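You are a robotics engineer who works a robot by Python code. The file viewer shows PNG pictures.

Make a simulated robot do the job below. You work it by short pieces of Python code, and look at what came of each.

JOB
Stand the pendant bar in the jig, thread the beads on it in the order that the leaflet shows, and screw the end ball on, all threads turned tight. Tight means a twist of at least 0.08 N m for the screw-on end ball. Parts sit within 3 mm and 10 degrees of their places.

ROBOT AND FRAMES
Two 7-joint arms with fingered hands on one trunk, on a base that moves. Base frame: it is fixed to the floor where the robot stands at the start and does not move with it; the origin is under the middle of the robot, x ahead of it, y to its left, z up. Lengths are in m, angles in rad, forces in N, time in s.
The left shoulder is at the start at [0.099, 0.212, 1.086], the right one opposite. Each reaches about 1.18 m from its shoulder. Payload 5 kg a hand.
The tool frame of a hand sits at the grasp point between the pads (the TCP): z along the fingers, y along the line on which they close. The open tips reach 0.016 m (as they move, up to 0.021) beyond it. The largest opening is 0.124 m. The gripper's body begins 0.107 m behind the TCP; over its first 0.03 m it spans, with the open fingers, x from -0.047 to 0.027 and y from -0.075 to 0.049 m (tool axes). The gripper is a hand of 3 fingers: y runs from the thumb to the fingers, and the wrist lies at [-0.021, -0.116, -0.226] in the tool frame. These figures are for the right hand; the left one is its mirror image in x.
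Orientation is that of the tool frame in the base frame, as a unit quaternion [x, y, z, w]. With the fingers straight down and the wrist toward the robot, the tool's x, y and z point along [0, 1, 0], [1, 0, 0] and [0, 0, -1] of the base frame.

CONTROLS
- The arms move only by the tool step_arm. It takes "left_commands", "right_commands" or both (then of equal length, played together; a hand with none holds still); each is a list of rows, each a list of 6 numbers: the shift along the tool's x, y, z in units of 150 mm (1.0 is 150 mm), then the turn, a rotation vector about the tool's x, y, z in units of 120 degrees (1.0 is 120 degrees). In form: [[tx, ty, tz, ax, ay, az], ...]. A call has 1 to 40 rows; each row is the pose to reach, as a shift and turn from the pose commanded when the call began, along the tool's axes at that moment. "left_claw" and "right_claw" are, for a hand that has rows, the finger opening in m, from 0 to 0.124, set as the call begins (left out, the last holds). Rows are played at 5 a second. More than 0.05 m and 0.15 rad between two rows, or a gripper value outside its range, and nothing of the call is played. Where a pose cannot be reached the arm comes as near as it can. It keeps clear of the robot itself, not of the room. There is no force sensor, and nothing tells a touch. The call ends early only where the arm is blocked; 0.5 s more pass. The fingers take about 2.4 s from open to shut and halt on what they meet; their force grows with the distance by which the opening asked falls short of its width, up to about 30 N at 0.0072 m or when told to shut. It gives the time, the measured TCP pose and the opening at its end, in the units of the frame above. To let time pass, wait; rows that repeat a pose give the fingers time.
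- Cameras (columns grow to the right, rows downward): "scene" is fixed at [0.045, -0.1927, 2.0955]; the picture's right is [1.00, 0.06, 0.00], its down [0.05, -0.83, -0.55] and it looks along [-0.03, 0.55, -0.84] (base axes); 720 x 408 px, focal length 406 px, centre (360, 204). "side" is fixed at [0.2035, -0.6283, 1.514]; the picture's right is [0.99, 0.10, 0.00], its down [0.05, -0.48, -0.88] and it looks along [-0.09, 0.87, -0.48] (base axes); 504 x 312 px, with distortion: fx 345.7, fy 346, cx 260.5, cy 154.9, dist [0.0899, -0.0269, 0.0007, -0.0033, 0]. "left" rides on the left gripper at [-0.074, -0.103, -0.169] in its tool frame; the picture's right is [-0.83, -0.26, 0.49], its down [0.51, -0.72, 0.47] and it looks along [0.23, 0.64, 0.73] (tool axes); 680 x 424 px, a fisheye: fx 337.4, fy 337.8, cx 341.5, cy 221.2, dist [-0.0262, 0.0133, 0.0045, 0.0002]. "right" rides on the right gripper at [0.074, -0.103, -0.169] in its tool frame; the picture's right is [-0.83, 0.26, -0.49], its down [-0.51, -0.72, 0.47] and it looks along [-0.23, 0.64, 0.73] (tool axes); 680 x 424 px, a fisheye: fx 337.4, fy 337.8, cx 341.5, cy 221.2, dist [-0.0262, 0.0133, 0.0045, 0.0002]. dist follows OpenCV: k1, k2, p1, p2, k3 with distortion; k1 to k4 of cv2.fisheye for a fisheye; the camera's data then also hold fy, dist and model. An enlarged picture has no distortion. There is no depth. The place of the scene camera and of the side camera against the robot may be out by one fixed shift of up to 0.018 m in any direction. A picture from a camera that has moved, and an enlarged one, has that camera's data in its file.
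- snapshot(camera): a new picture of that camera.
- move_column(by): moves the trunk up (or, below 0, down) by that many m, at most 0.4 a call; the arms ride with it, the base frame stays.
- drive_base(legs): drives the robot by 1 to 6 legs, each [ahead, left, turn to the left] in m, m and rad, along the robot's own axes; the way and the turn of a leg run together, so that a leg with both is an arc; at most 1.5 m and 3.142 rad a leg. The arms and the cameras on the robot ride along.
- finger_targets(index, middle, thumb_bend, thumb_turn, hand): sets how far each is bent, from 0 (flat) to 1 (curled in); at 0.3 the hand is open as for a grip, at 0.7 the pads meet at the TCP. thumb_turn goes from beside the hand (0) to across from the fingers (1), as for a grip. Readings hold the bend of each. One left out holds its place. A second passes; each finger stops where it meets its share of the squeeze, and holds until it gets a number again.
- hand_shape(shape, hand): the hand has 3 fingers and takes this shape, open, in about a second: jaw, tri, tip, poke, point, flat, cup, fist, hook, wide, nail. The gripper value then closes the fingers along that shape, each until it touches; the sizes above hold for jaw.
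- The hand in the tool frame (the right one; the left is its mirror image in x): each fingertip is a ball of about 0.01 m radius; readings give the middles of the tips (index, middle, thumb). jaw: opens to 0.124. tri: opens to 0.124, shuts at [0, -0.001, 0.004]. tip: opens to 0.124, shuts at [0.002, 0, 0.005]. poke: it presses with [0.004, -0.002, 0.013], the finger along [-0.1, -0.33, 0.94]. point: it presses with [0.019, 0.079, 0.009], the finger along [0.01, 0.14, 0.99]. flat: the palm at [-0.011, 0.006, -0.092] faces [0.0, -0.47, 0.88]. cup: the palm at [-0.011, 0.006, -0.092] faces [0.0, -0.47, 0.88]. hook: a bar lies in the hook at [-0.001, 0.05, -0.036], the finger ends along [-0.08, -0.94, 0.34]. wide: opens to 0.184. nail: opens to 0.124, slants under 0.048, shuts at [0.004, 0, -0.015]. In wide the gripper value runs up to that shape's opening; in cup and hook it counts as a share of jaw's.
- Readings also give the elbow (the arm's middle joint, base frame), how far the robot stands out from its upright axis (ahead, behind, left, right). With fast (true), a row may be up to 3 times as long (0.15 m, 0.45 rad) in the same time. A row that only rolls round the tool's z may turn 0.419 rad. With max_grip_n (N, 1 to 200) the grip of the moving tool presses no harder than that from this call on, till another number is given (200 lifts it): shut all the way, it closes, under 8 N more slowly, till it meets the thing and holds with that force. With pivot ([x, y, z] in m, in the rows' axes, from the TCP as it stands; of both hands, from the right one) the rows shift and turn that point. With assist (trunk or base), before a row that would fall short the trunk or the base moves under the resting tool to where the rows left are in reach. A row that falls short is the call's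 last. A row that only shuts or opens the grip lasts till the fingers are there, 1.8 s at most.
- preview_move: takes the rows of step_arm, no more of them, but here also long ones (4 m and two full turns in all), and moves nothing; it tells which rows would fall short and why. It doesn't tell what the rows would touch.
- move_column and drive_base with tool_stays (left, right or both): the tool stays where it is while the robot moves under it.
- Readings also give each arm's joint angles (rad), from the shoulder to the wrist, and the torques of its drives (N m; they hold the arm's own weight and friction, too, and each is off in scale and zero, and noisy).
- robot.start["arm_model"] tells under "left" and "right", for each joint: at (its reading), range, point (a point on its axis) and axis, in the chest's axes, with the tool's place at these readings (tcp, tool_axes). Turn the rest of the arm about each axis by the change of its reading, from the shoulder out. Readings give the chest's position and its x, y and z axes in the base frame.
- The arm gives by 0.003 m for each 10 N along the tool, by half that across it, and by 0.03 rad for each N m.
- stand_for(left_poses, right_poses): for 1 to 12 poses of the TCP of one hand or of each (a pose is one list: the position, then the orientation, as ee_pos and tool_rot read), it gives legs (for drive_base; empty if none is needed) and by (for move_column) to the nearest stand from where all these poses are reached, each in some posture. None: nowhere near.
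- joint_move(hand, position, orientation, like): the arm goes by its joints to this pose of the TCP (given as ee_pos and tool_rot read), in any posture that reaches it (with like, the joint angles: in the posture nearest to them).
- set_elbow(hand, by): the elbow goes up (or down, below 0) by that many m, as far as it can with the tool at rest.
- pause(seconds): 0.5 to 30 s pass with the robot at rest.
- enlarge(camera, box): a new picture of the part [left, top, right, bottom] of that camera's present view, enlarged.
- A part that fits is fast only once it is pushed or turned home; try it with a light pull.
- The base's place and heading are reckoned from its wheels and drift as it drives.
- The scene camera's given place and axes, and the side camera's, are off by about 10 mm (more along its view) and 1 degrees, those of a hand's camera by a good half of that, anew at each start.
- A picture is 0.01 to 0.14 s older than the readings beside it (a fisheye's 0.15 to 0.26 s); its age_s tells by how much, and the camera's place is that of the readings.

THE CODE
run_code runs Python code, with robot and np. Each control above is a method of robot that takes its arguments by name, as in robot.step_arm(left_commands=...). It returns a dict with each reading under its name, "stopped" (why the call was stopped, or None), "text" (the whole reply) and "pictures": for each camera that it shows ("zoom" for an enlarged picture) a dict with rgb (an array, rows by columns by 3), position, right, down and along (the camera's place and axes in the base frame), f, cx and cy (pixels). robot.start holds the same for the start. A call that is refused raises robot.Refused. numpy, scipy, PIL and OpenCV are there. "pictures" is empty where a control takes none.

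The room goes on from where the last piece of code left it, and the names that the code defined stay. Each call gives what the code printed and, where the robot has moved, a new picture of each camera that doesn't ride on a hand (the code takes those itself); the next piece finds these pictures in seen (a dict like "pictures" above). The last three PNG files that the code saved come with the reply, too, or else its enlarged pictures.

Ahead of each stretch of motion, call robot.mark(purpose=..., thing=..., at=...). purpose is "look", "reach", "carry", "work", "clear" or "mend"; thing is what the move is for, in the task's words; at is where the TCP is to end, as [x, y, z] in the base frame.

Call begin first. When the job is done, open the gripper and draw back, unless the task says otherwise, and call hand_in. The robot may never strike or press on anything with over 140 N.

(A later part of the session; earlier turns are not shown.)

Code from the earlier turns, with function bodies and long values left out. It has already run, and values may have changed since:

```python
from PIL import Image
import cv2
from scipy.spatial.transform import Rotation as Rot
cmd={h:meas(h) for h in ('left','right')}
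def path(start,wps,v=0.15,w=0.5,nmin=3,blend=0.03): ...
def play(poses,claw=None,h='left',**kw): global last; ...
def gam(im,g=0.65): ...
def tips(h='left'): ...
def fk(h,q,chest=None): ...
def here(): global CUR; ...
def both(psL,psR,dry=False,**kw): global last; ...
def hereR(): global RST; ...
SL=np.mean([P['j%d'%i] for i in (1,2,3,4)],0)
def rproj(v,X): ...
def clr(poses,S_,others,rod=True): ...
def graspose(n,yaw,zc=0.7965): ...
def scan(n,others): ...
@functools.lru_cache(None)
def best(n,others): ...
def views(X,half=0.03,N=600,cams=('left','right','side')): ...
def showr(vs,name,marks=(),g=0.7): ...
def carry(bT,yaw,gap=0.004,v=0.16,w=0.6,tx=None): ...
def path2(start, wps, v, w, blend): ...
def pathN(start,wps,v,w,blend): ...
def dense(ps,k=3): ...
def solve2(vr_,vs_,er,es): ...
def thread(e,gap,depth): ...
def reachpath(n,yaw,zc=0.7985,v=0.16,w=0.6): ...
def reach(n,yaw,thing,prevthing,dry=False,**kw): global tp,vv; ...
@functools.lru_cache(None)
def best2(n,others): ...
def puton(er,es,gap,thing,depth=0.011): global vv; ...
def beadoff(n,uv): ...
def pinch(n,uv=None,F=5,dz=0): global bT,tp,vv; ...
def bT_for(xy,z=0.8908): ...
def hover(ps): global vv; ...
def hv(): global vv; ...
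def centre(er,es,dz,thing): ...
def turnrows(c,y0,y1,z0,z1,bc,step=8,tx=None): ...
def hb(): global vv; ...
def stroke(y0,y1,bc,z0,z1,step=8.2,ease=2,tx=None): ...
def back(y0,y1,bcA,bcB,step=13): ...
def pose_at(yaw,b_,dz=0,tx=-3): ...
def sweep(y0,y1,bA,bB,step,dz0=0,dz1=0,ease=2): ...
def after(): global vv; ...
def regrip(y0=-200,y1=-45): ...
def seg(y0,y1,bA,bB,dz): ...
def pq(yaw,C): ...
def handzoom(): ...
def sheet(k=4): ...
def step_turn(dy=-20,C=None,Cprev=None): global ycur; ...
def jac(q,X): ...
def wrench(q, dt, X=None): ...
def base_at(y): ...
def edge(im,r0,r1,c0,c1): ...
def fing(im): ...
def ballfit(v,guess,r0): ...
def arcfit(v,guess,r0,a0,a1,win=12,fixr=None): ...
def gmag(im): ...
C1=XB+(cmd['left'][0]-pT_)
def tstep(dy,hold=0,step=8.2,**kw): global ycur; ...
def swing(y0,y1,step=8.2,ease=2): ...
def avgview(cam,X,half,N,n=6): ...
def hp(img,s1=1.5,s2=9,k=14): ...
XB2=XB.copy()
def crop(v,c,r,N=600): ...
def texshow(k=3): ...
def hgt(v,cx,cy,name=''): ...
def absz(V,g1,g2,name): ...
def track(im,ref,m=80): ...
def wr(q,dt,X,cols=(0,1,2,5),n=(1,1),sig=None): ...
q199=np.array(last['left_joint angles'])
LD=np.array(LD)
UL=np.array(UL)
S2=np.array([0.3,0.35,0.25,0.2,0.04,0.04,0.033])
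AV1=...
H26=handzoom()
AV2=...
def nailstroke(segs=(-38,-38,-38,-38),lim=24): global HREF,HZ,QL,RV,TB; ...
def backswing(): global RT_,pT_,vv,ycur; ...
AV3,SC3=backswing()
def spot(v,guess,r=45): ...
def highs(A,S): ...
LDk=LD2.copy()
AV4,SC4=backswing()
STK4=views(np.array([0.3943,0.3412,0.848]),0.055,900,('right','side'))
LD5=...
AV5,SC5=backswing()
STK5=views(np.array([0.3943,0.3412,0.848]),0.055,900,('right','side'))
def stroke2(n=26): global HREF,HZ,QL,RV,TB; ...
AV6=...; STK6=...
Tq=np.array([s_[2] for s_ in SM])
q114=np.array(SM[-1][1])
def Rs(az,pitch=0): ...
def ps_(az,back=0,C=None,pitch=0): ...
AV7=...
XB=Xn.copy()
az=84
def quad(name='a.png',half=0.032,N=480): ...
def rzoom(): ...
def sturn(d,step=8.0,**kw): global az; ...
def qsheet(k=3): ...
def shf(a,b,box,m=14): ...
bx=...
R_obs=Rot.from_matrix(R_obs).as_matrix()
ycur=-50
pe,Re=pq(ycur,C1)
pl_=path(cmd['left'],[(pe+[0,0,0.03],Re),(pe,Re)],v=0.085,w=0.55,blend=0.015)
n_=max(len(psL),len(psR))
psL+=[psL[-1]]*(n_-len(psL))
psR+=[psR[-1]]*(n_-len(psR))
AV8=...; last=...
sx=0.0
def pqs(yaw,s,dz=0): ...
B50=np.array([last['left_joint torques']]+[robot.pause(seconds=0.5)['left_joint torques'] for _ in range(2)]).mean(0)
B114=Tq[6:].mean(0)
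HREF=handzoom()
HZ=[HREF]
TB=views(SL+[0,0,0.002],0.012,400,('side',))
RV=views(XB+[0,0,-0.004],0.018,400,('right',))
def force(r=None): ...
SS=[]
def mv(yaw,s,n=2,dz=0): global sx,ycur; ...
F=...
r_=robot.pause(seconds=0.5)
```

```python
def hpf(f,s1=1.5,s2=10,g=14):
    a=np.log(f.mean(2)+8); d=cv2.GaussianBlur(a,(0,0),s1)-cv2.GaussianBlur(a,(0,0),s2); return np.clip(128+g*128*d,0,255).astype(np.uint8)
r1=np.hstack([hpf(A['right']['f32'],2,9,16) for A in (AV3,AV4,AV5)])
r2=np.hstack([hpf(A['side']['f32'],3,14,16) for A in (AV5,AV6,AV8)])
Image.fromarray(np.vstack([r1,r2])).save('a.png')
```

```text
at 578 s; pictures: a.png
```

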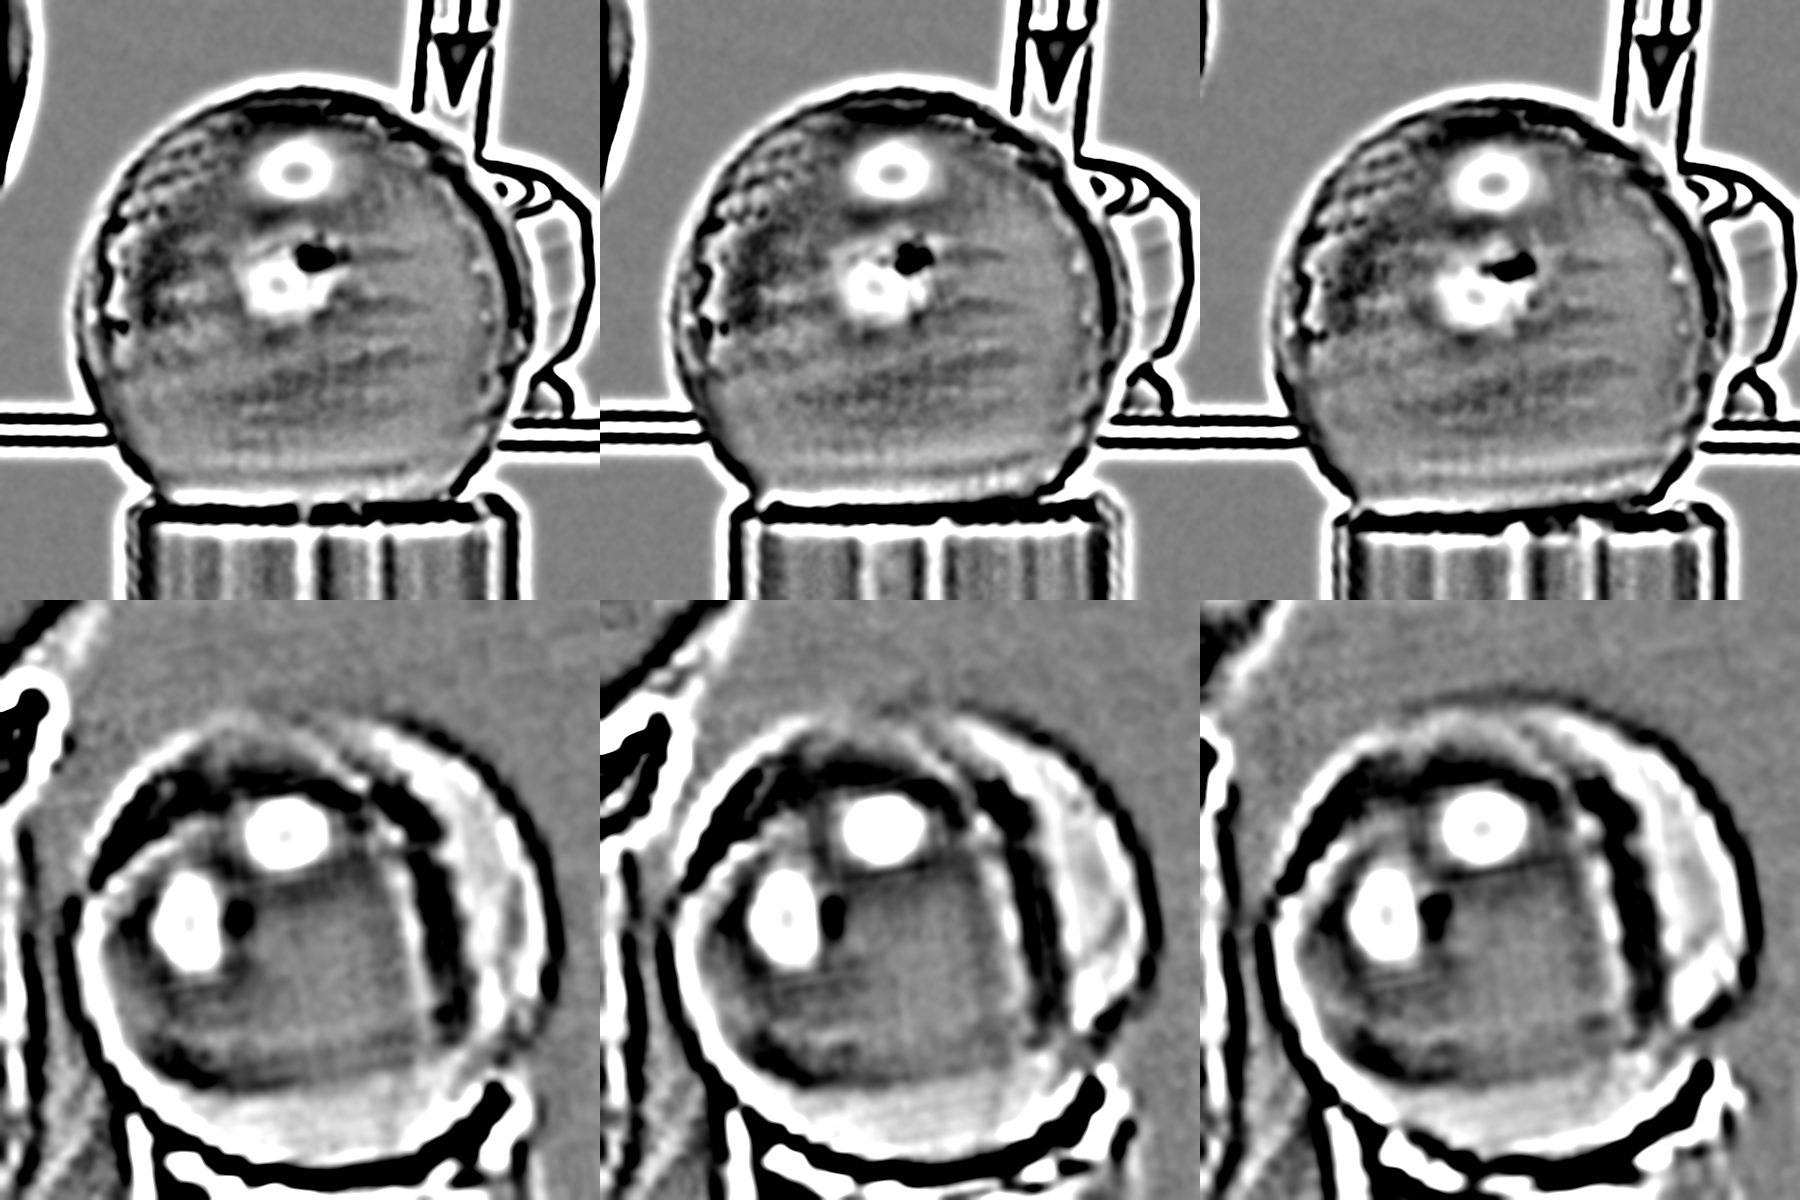

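```python
def fine(A,s1=2.5,s2=7):
    v=A['side']; a=np.log(v['f32'].mean(2)+8); c=(spot(v,(280,225),60)+spot(v,(188,310),60))/2
    M=np.float32([[1,0,236-c[0]],[0,1,276-c[1]]]); a=cv2.warpAffine(a.astype(np.float32),M,(600,600),flags=cv2.INTER_CUBIC,borderMode=cv2.BORDER_REPLICATE)
    return cv2.GaussianBlur(a,(0,0),s1)-cv2.GaussianBlur(a,(0,0),s2)
AS={'1':AV1,'2':AV2,'3':AV3,'4':AV4,'5':AV5,'6':AV6,'7':AV7,'8':AV8}
FN={k:fine(A) for k,A in AS.items()}; mean_=np.mean([FN[k] for k in '123458'],0)
yy,xx=np.mgrid[:600,:600]; msk=(np.hypot(xx-305,yy-345)<195)&(np.hypot(xx-285,yy-236)>62)&(np.hypot(xx-195,yy-322)>68)
D=np.array([(FN[k]-mean_)[msk] for k in FN]); print(list(FN)); print(np.corrcoef(D).round(2)); print(D.std(1).round(4))
ims=[np.clip(128+128*90*(FN[k]-mean_),0,255).astype(np.uint8)[90:570,65:545] for k in FN]
Image.fromarray(np.vstack([np.hstack(ims[:4]),np.hstack(ims[4:])])).save('a.png')
```

```text
['1', '2', '3', '4', '5', '6', '7', '8']
[[ 1.   -0.47 -0.07  0.09 -0.15 -0.08  0.02 -0.3 ]
 [-0.47  1.   -0.24 -0.38 -0.33 -0.02 -0.02  0.32]
 [-0.07 -0.24  1.   -0.45 -0.   -0.   -0.03 -0.3 ]
 [ 0.09 -0.38 -0.45  1.    0.12 -0.02  0.04 -0.25]
 [-0.15 -0.33 -0.    0.12  1.   -0.29  0.01 -0.57]
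 [-0.08 -0.02 -0.   -0.02 -0.29  1.    0.03  0.37]
 [ 0.02 -0.02 -0.03  0.04  0.01  0.03  1.   -0.02]
 [-0.3   0.32 -0.3  -0.25 -0.57  0.37 -0.02  1.  ]]
[0.004  0.0044 0.0045 0.0039 0.0042 0.0053 0.0101 0.0045]
at 578 s; pictures: a.png
```

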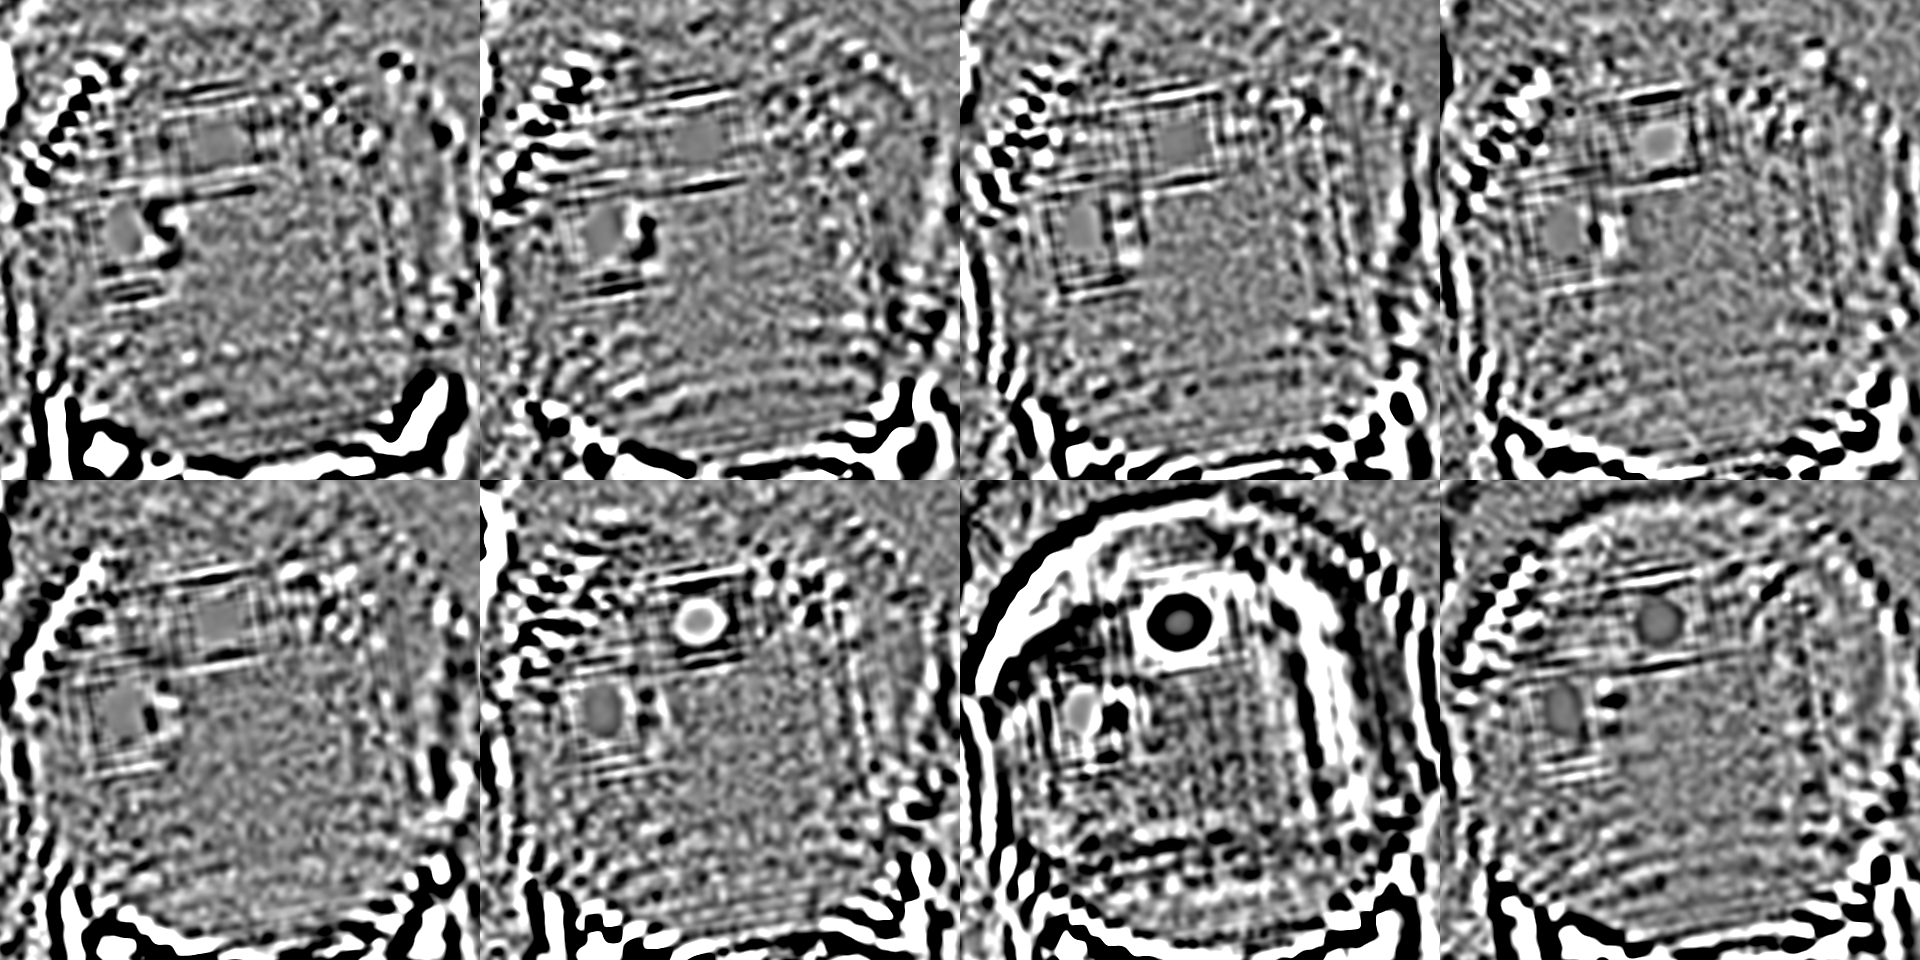

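```python
for nm,L_ in (('B',LD),('D',LDk),('E',LD5)):
    print(nm,'at slot',wr(q199,L_.mean(0)-UL.mean(0),SL,n=(len(L_),9),sig=S2)[::2],'\n   at ball',wr(q199,L_.mean(0)-UL.mean(0),XB,n=(len(L_),9),sig=S2))
SH=[]
for k in range(8):
    r_=robot.pause(seconds=0.5); hz=handzoom(); SH.append((r_['left_joint torques'],track(hz,H26))); print(r_['clock'],force(r_),SH[-1])
q92=np.array(r_['left_joint angles']); last=r_
Image.fromarray(np.hstack([gam(HZ[0],0.6),gam(HZ[-1],0.6),gam(hz,0.6)])[:,40:-20]).save('a.png')
here(); vv=views(XB+[-0.006,0,0],0.018,640); showr(vv,'b.png')
```

```text
B at slot (array([ 0.425, -0.072, -2.579, -0.018]), array([-2.2,  1.1,  2.5, -1. ,  0.1,  0.2, -0.2])) 
   at ball (array([ 0.546, -0.098, -2.605, -0.012]), array([0.089, 0.076, 0.151, 0.017]), array([-2.2,  1. ,  2.5, -1.3,  0.2,  0.2, -0.3]))
D at slot (array([ 0.267,  0.075, -1.202, -0.051]), array([-2. ,  0.6,  2.2, -1.1,  0.1,  0.2, -0.2])) 
   at ball (array([ 0.341,  0.092, -1.214, -0.044]), array([0.094, 0.081, 0.16 , 0.018]), array([-2.1,  0.7,  2.2, -1.4,  0.2,  0.2, -0.3]))
E at slot (array([ 1.453,  0.956,  0.019, -0.154]), array([-1. ,  0.6,  1.2, -0.2, -0. ,  0.1, -0.1])) 
   at ball (array([ 1.888,  1.23 , -0.015, -0.103]), array([0.102, 0.088, 0.173, 0.02 ]), array([-1. ,  1.4,  1. , -2.2,  0.6,  0. , -0.7]))
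578.3 [-2.3  0.4 -2.3] ([20.49, -5.17, 15.03, -0.15, 1.61, 0.86, 0.54], {'index': (1.7, -5.7), 'thumb': (23.8, -11.6)})
578.8 [-2.1  0.5 -1.9] ([20.45, -5.05, 14.56, -0.19, 1.56, 0.78, 0.63], {'index': (1.8, -5.7), 'thumb': (23.9, -11.6)})
579.3 [-2.4  0.6 -2. ] ([20.11, -4.51, 14.93, 0.09, 1.61, 0.81, 0.64], {'index': (1.8, -5.4), 'thumb': (23.8, -11.6)})
579.8 [-2.3  0.7 -2. ] ([20.03, -4.82, 15.16, -0.03, 1.63, 0.79, 0.63], {'index': (1.8, -5.6), 'thumb': (24.1, -11.6)})
580.3 [-2.4  0.8 -1.8] ([19.83, -4.89, 15.22, 0.15, 1.61, 0.83, 0.63], {'index': (1.7, -5.6), 'thumb': (23.9, -11.6)})
580.8 [-2.5  0.4 -1.9] ([19.96, -4.76, 15.31, 0.23, 1.52, 0.87, 0.57], {'index': (1.7, -5.7), 'thumb': (24.0, -11.6)})
581.3 [-2.6  0.9 -1.6] ([20.03, -5.2, 14.89, 0.43, 1.59, 0.9, 0.55], {'index': (1.7, -5.6), 'thumb': (24.0, -11.6)})
581.9 [-2.4  0.6 -2.4] ([20.51, -4.49, 15.27, 0.39, 1.61, 0.81, 0.57], {'index': (1.8, -5.4), 'thumb': (23.9, -11.6)})
L145 tool at [0.3896 0.339  0.8804] read-cmd [-1.5973 -3.1276  0.5554]
at 582 s; pictures: scene, side, a.png, b.png
```

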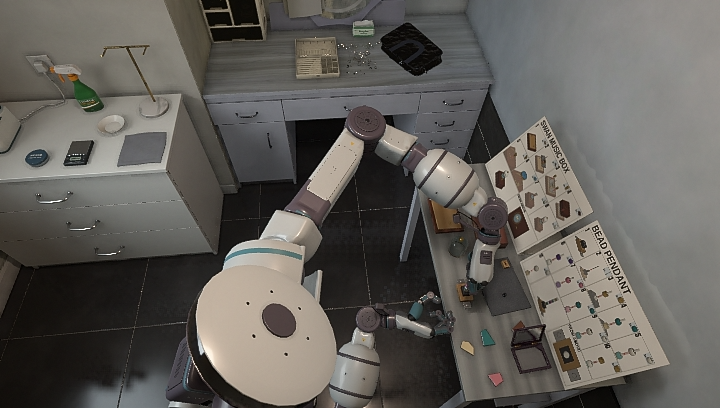

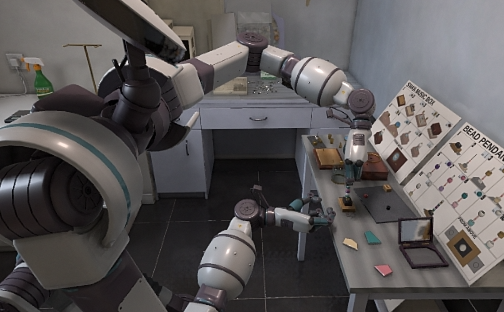

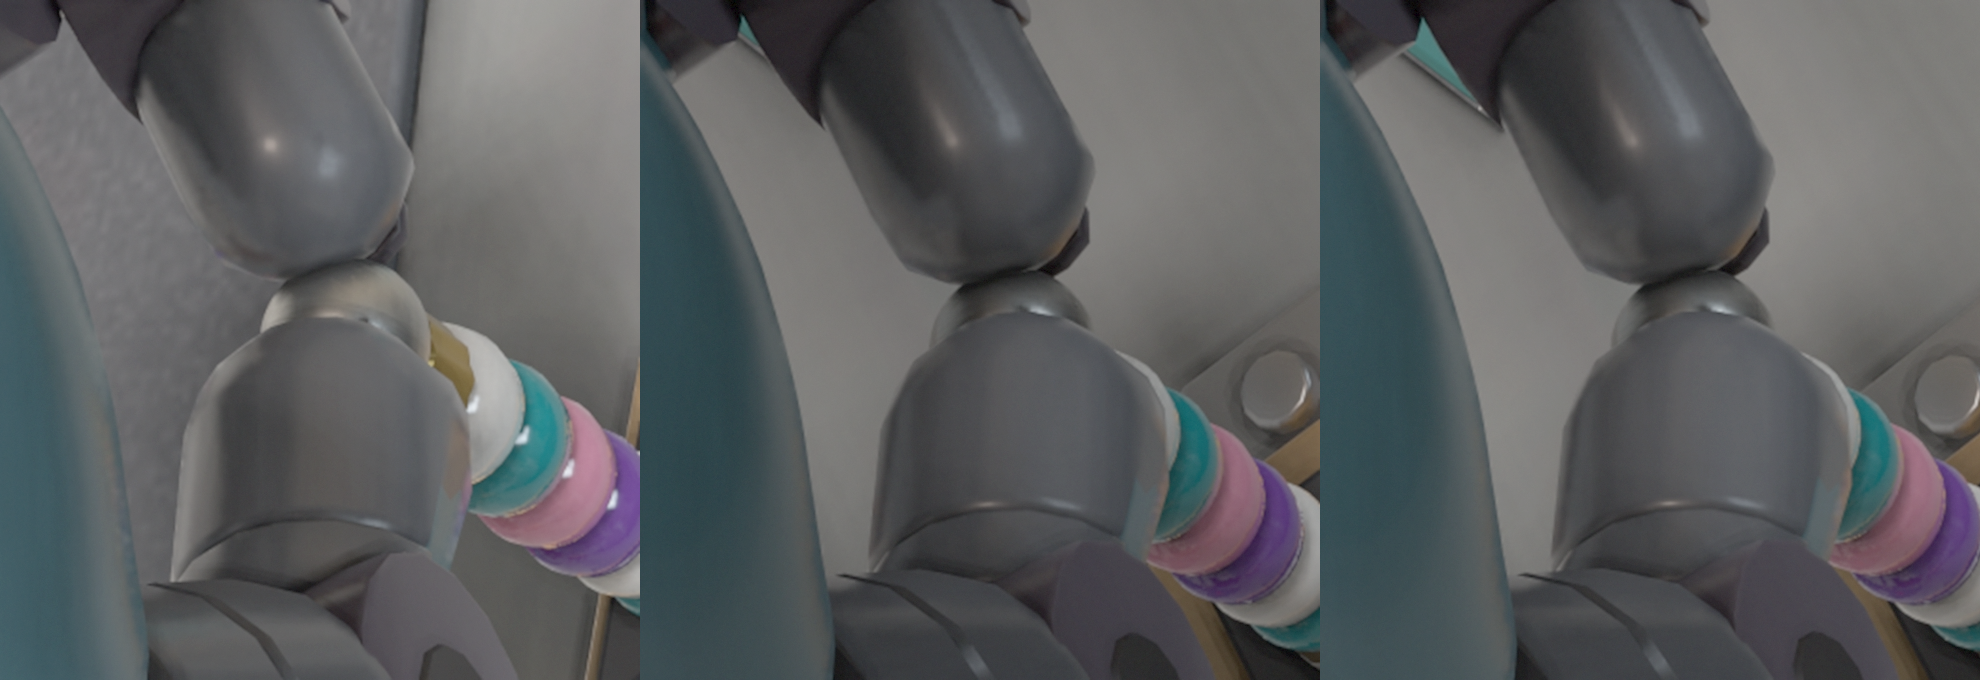

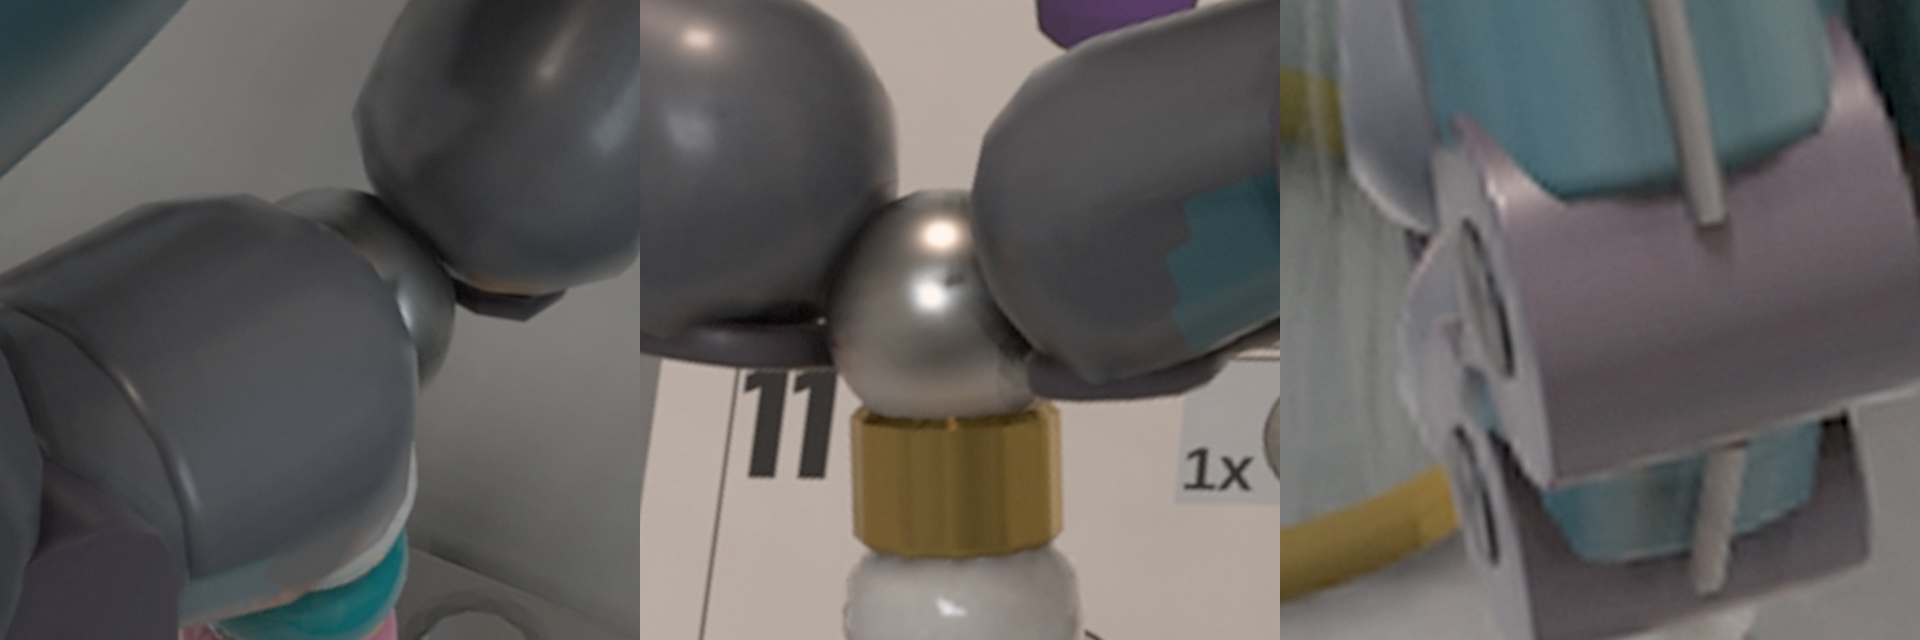

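```python
def ballpx(im,g):
    f=arcfit({'rgb':im},g,82,-175,-20,win=14,fixr=82); return f[:2]
bp=ballpx(HZ[0],(385,341)); print('start',bp.round(1)); bp=ballpx(HZ[-1],(368,350)); print('now',bp.round(1))
for k in range(3):
    F,tr=mv(ycur-5,sx+1.0,1)
    r_=robot.pause(seconds=0.5); F=force(r_); HZ[-1]=handzoom(); bp=ballpx(HZ[-1],bp); print('   held',F,track(HZ[-1],H26),'ball',bp.round(1),r_['left_joint torques'])
    if F[0]<-12 or bp[0]<345 or last['left_finger_gap']<0.0006: break
sheet(4)
```

```text
start [386.6 338.8]
now [372.2 349. ]
t 582.5 stopped None pos [0.3896 0.3403 0.8801] err mm [-0.7668 -1.1045  0.1014] rot err mrad [-3.8717  2.2412  6.0712] gap 0.002 tips [[-0.006, 0.0108, -0.0132], [0.0133, -0.0031, -0.0701], [-0.0056, -0.0165, -0.0149]]
>>> yaw -97 s 10.5 F tool [-4.5 -0.  -2.3] {'index': (0.7, -5.0), 'thumb': (26.6, -17.1)}
   held [-5.2  0.4 -2.7] {'index': (-0.1, -4.6), 'thumb': (25.9, -16.9)} ball [377.4 347.7] [20.16, -4.17, 14.18, 0.46, 1.86, 1.66, 0.77]
t 583.6 stopped None pos [0.3894 0.3408 0.8801] err mm [ 0.0267 -1.3545  0.1014] rot err mrad [-6.1742 -1.3614  3.1391] gap 0.0018 tips [[-0.006, 0.0108, -0.0132], [0.0133, -0.0031, -0.0701], [-0.0056, -0.0165, -0.0149]]
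>>> yaw -102 s 11.5 F tool [-6.5 -0.3 -1.8] {'index': (-0.4, -5.0), 'thumb': (30.2, -22.0)}
   held [-6.   0.  -0.5] {'index': (-0.3, -4.8), 'thumb': (30.4, -22.1)} ball [380.2 345.5] [19.63, -3.41, 12.67, 0.61, 1.45, 2.01, 0.75]
t 584.6 stopped None pos [0.3895 0.3423 0.8806] err mm [ 1.0293 -0.7728  0.6014] rot err mrad [-6.2271 -1.0907  7.8228] gap 0.0017 tips [[-0.006, 0.0108, -0.0132], [0.0133, -0.0031, -0.0701], [-0.0056, -0.0165, -0.0149]]
>>> yaw -107 s 12.5 F tool [-6.6  0.8 -2.6] {'index': (-0.7, -5.4), 'thumb': (31.0, -23.7)}
   held [-6.5  1.3 -2.7] {'index': (-0.5, -5.2), 'thumb': (39.6, -21.3)} ball [374.4 349.1] [20.9, -2.9, 13.45, 0.94, 1.97, 2.21, 0.83]
at 585 s; pictures: scene, side, a.png
```

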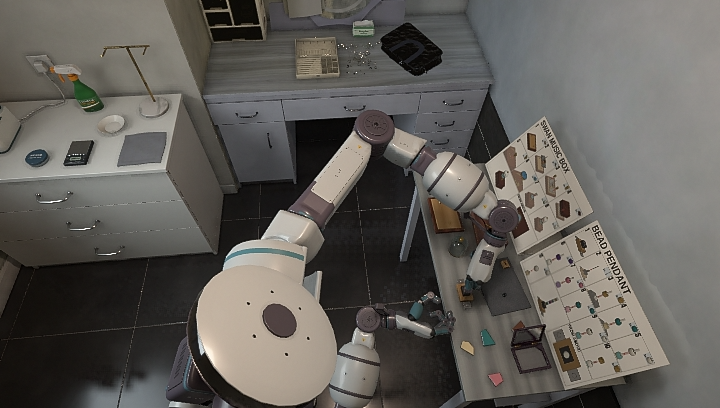

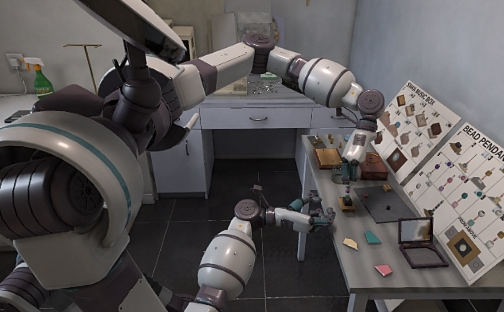

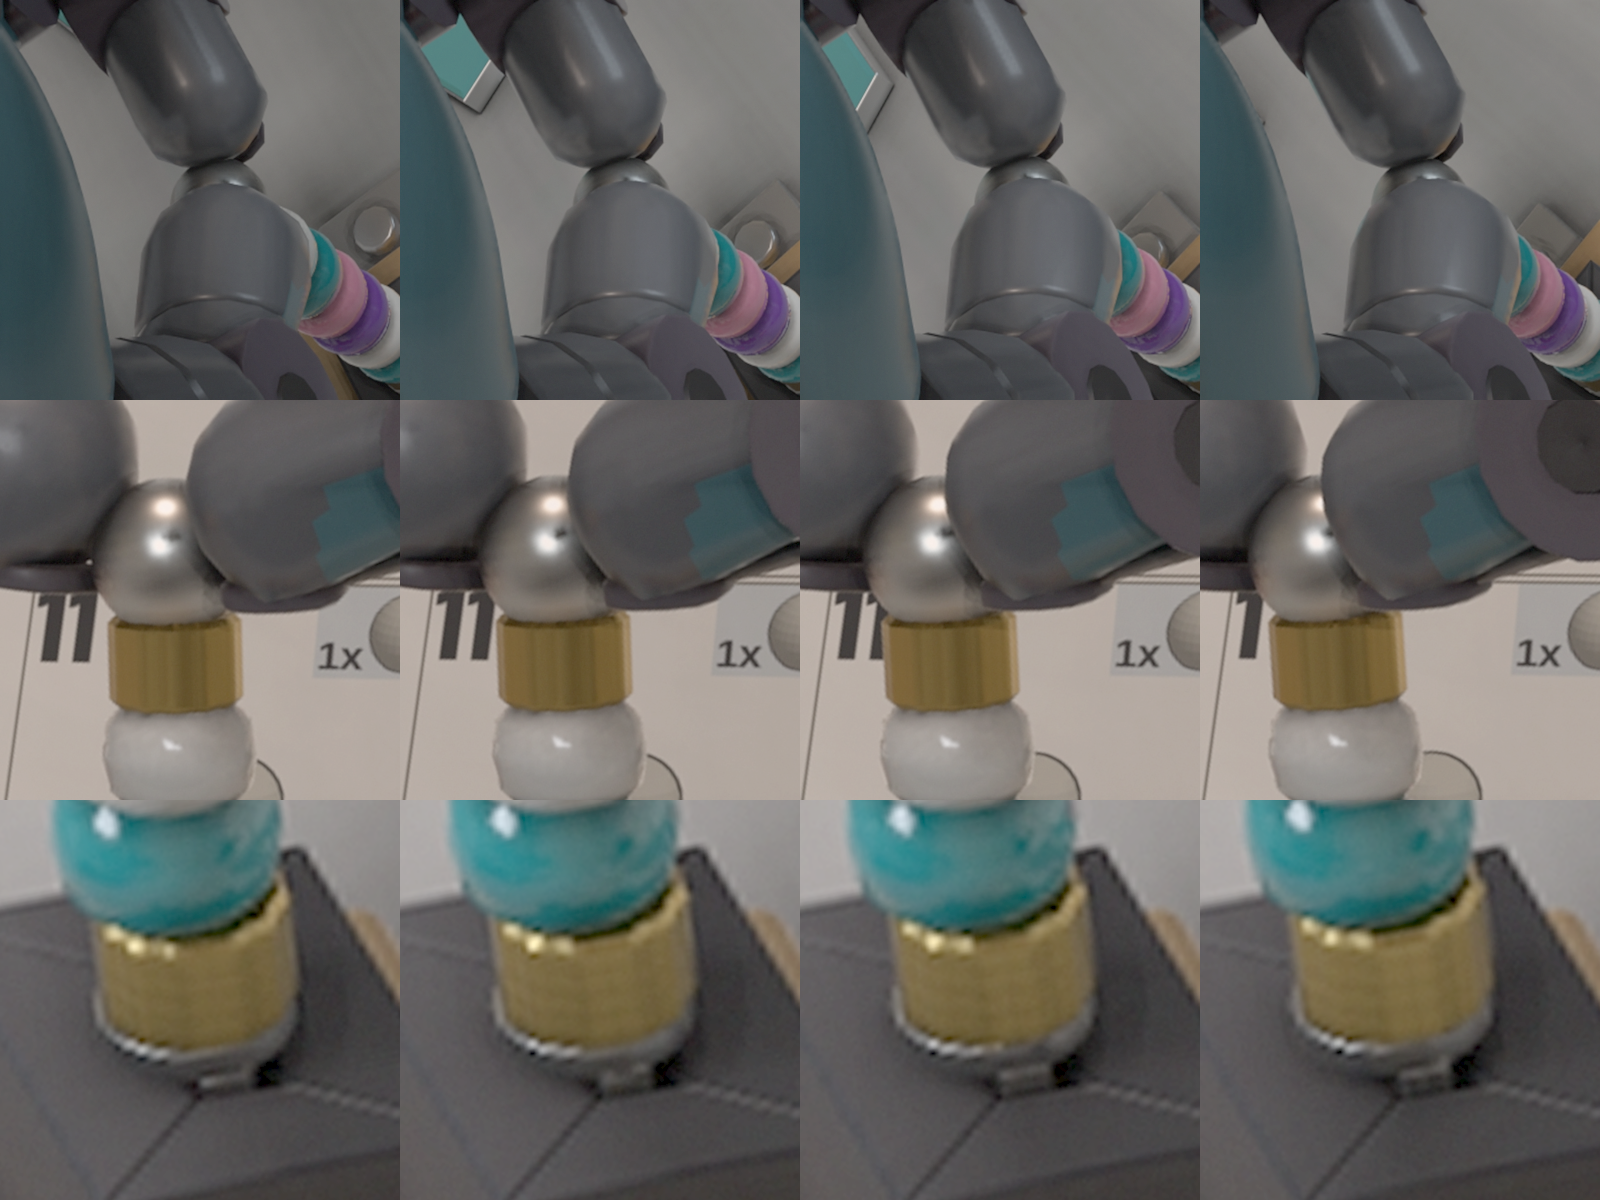

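```python
for k in range(4):
    F,tr=mv(ycur-4,sx+1.2,1)
    r_=robot.pause(seconds=0.5); F=force(r_); HZ[-1]=handzoom(); bp=ballpx(HZ[-1],bp); tr=track(HZ[-1],H26); print('   held',F,tr,'ball',bp.round(1),r_['left_joint torques'])
    if F[0]<-12 or bp[0]<358 or tr['thumb'][0]>62 or last['left_finger_gap']<0.0006: break
sheet(4)
```

```text
t 585.7 stopped None pos [0.3888 0.3414 0.8796] err mm [ 1.3447 -2.6646 -0.3986] rot err mrad [-5.9012  1.0937  0.3704] gap 0.0017 tips [[-0.006, 0.0108, -0.0132], [0.0133, -0.0031, -0.0701], [-0.0056, -0.0165, -0.0149]]
>>> yaw -111 s 13.7 F tool [-6.9  1.4 -2.2] {'index': (-0.6, -5.5), 'thumb': (38.7, -21.9)}
   held [-7.1  1.4 -2.3] {'index': (-0.2, -4.4), 'thumb': (36.1, -20.9)} ball [367.5 351.9] [21.06, -2.13, 12.79, 1.05, 1.88, 2.46, 0.89]
t 587.1 stopped None pos [0.3835 0.3438 0.8818] err mm [-3.0442 -1.402   1.8014] rot err mrad [-5.8587  1.2989 -1.2225] gap 0.0 tips [[-0.0075, 0.0036, -0.0166], [0.0133, -0.0031, -0.0701], [-0.0013, -0.0085, -0.0191]]
>>> yaw -115 s 14.899999999999999 F tool [ 1.  -0.2 -1.6] {'index': (11.2, 35.6), 'thumb': (-43.5, -74.1)}
   held [ 1.4  1.1 -1. ] {'index': (17.3, 44.5), 'thumb': (-40.7, -80.0)} ball [372.5 346.4] [22.52, -4.62, 15.69, -0.6, 1.61, 0.52, 0.5]
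at 589 s; pictures: scene, side, a.png
```

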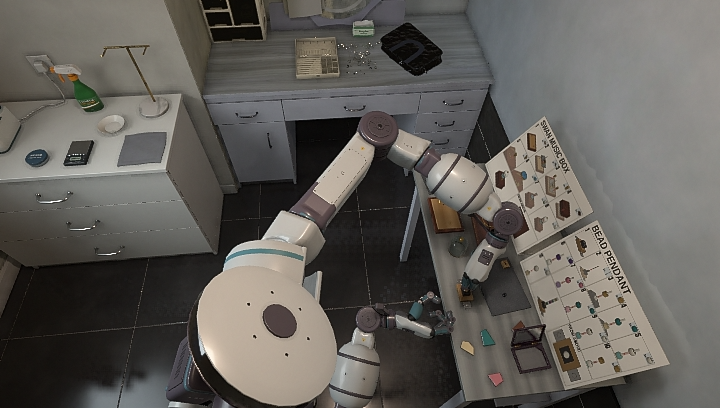

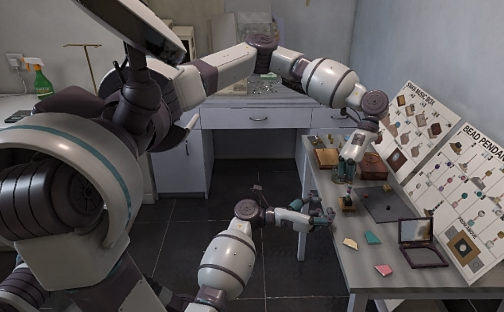

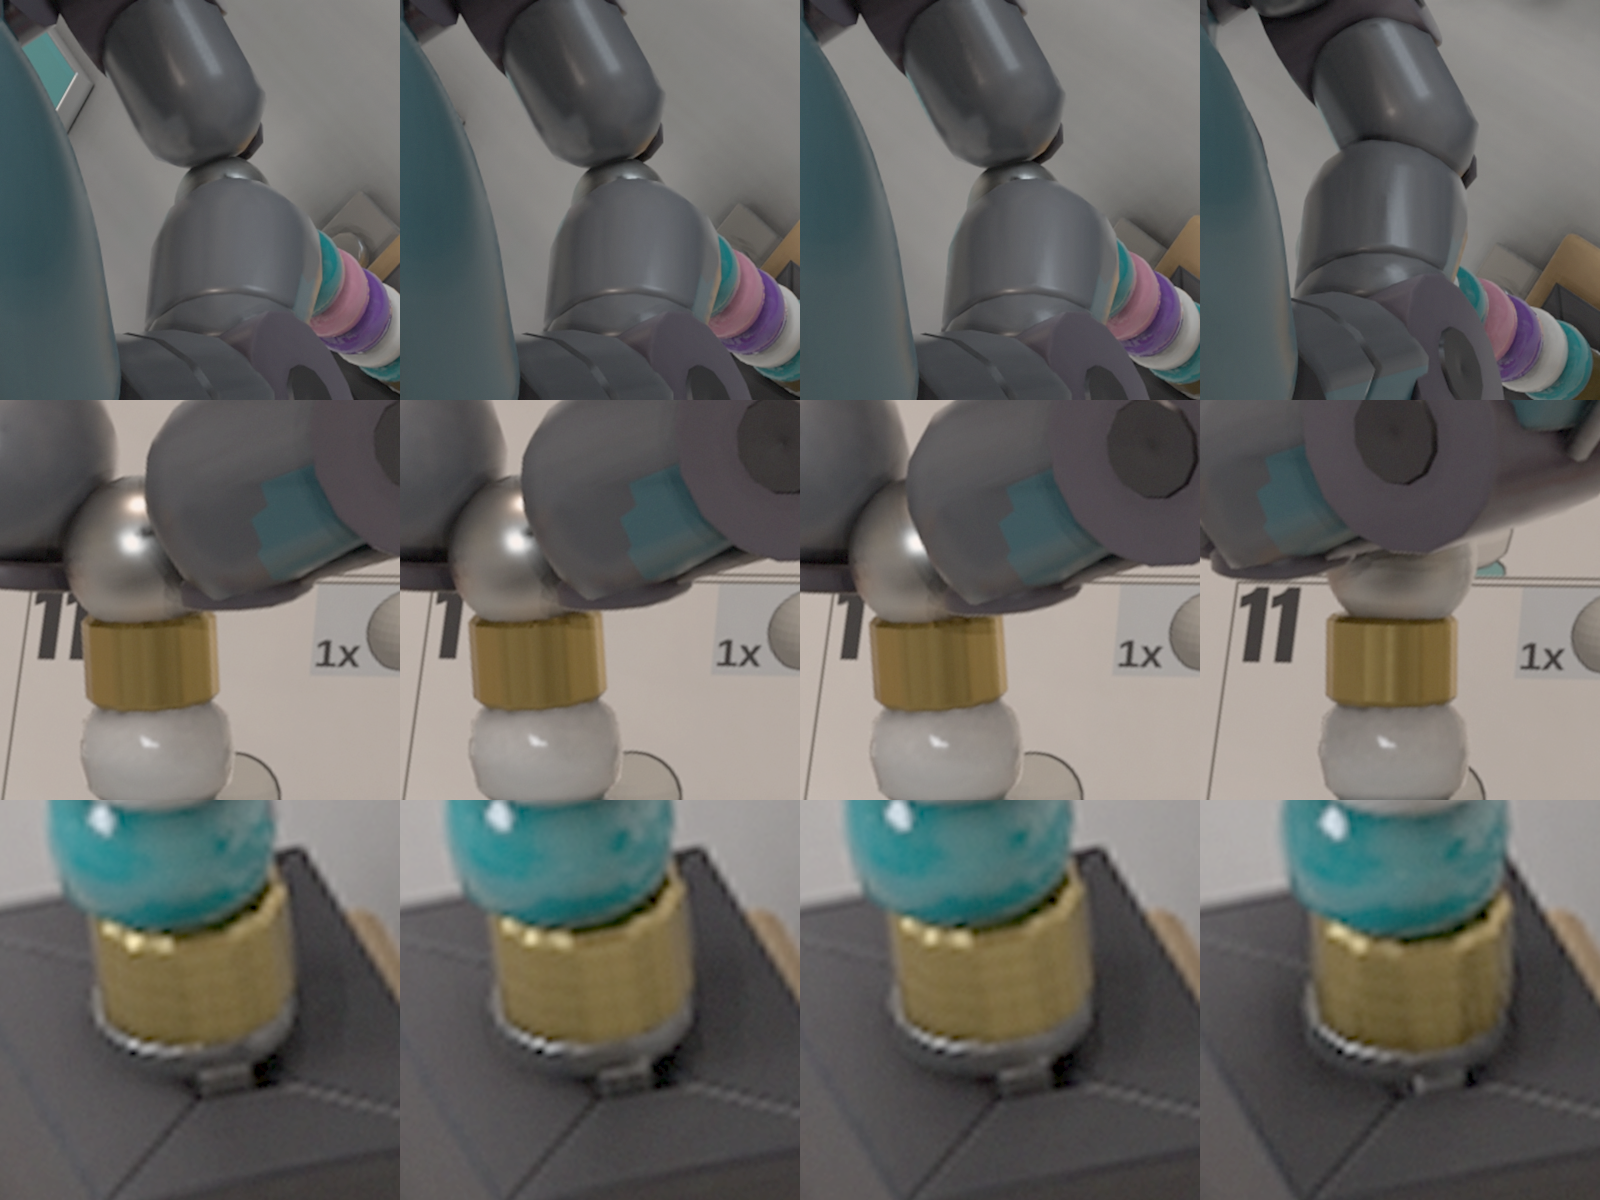

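```python
robot.mark(purpose='mend',thing='end ball',at=[float(x) for x in cmd['left'][0]])
play([cmd['left']]*2,claw=0.024)
U115=[robot.pause(seconds=0.5) for _ in range(12)]; last=U115[-1]; q115=np.array(last['left_joint angles']); U115=np.array([r['left_joint torques'] for r in U115]); print(U115.mean(0).round(3),U115.std(0).round(3),q115)
print('G relaxed',B114.round(3),q114)
# twist in stroke G against this unloaded pose (hand 15 mm aside, same yaw)
def ballpt(q,b=(-0.003,-0.001,-0.007)):
    p,R,_=fk('left',q); return p+R@np.array(b)
for nm,L_ in (('G 54-65px',Tq[1:5]),('G relaxed',Tq[6:])):
    print(nm,wr(q114,L_.mean(0)-U115.mean(0),ballpt(q114),n=(len(L_),12),sig=S2*np.array([2,2,2,2,1,1,1])))
held={-97:[20.16,-4.17,14.18,0.46,1.86,1.66,0.77],-102:[19.63,-3.41,12.67,0.61,1.45,2.01,0.75],-107:[20.9,-2.9,13.45,0.94,1.97,2.21,0.83],-111:[21.06,-2.13,12.79,1.05,1.88,2.46,0.89]}
held[-92]=np.mean([s_[0] for s_ in SH],0)
slope=(B114-np.array([17.2,-7.1,16.4,0.05,0.62,-0.72,0.52]))/(-64)
for y_,t_ in held.items():
    q_=q92+(q115-q92)*(y_+92)/(-23); base=U115.mean(0)+slope*(y_+115)*np.array([1,1,1,1,0.3,0.8,0])
    print(y_,wr(q_,np.array(t_)-base,ballpt(q_),n=(8 if y_==-92 else 1,12),sig=S2*np.array([2,2,2,2,2,2,1])))
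here(); vv=views(XB,0.03,640); showr(vv,'a.png')
```

```text
t 590.4 stopped None pos [0.3839 0.3438 0.8817] err mm [-2.6442 -1.402   1.7014] rot err mrad [-5.8587  1.2989 -1.2225] gap 0.0206 tips [[-0.0049, 0.0219, -0.0145], [0.0128, -0.0044, -0.0574], [-0.0022, -0.0212, -0.0157]]
[22.832 -4.139 15.872 -1.163  1.558  0.56   0.56 ] [0.139 0.189 0.234 0.219 0.043 0.04  0.04 ] [ 2.337  1.134 -2.007  1.702 -0.836  1.311  1.501]
G relaxed [22.187 -3.877 14.094 -0.898  1.25   0.802  0.524] [ 2.334  1.103 -2.012  1.672 -0.826  1.292  1.513]
G 54-65px (array([-1.093,  0.483, -1.863, -0.106]), array([0.14 , 0.19 , 0.371, 0.022]), array([-2.5,  0.1,  2. , -1.3,  0.2,  0.1, -0.1]))
G relaxed (array([-0.861,  0.703, -1.984, -0.057]), array([0.097, 0.132, 0.257, 0.015]), array([-3. ,  0.7,  2.7, -1. ,  0.1,  0.1, -0.1]))
-97 (array([-5.845,  0.951,  0.127, -0.025]), array([0.301, 0.488, 0.736, 0.043]), array([-0.6,  0.4,  1.1,  0.8, -0.4, -0. ,  0.1]))
-102 (array([-6.551,  2.045, -1.936, -0.054]), array([0.307, 0.472, 0.726, 0.043]), array([-1.3,  0.6,  1.2, -0.2,  0.1,  0. , -0. ]))
-107 (array([-7.321,  1.289,  0.447, -0.056]), array([0.315, 0.457, 0.717, 0.042]), array([-0.9, -0.2,  1.3,  0.2, -0.3,  0.1,  0.1]))
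-111 (array([-8.029,  1.895,  0.096, -0.021]), array([0.324, 0.446, 0.709, 0.042]), array([-1.3, -0.4,  1.4, -0.3, -0.1,  0.2,  0.1]))
-92 (array([-2.784,  0.177, -0.843, -0.076]), array([0.131, 0.221, 0.327, 0.019]), array([-1.5, -0.2,  1.9,  0.2, -0.3,  0.1,  0.1]))
L146 tool at [0.3838 0.3445 0.8811] read-cmd [-3.4464 -0.9992  1.8232]
at 597 s; pictures: scene, side, a.png
```

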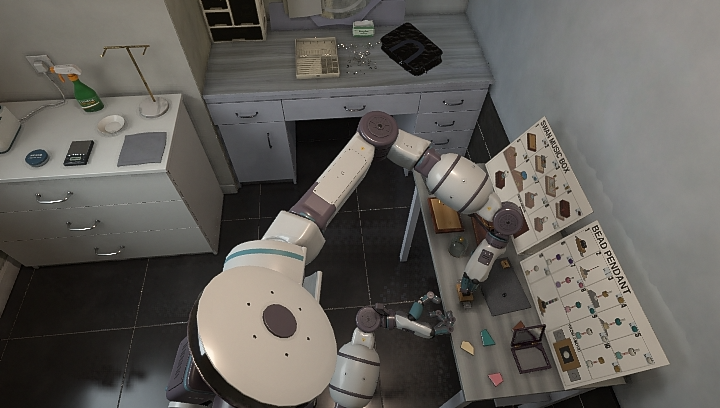

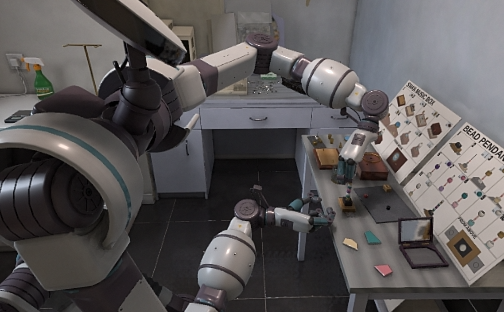

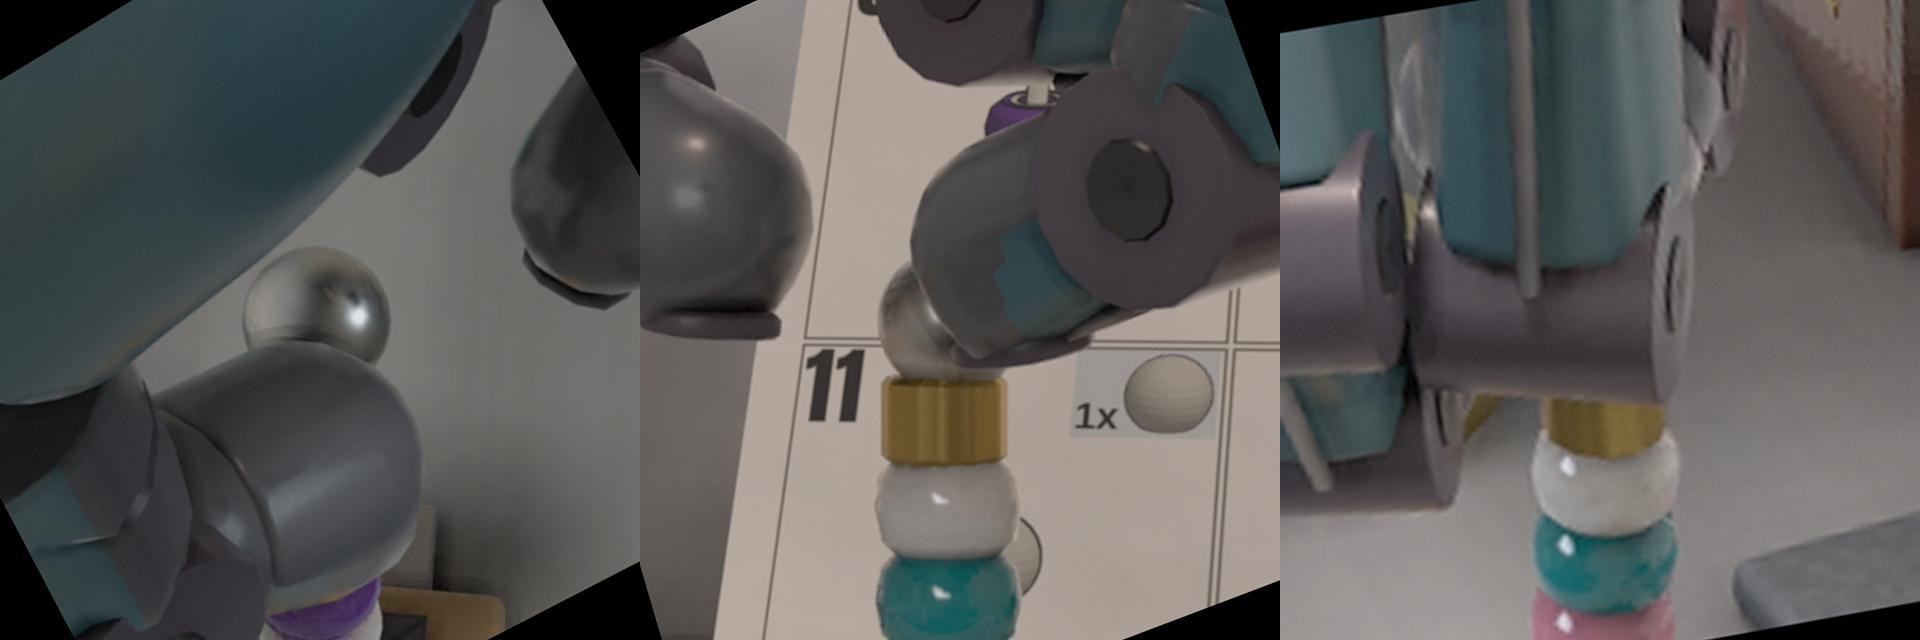

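```python
cands={}
for k,v in list(globals().items()):
    L_=[v] if isinstance(v,dict) and 'mmpx' in v else (v if isinstance(v,list) and len(v) and isinstance(v[0],dict) and 'mmpx' in v[0] else [])
    for i,w in enumerate(L_):
        if w.get('cam')=='right' and w.get('st')=='R57' and w['mmpx']*w['rgb'].shape[0]>70: cands[k+str([i])]=w
print({k:(round(w['mmpx'],4),w['rgb'].shape[0]) for k,w in cands.items()})
ims=[]
for k,w in list(cands.items())[:10]:
    im=cv2.resize(gam(w['rgb'],0.7),(900,900))[:,355:545].copy(); cv2.putText(im,k,(5,25),cv2.FONT_HERSHEY_SIMPLEX,0.7,(255,255,0),2); ims.append(im)
Image.fromarray(np.hstack(ims)).save('a.png')
```

```text
{'vr[0]': (0.1222, 900), 'vrA[0]': (0.1333, 900), 'vrB[0]': (0.1333, 900), 'vd2[0]': (0.2, 700), 'v4[1]': (0.1, 900), 'v5[1]': (0.1, 800), 'STK4[0]': (0.1222, 900), 'STK5[0]': (0.1222, 900), 'STK6[0]': (0.1222, 900)}
at 597 s; pictures: a.png
```

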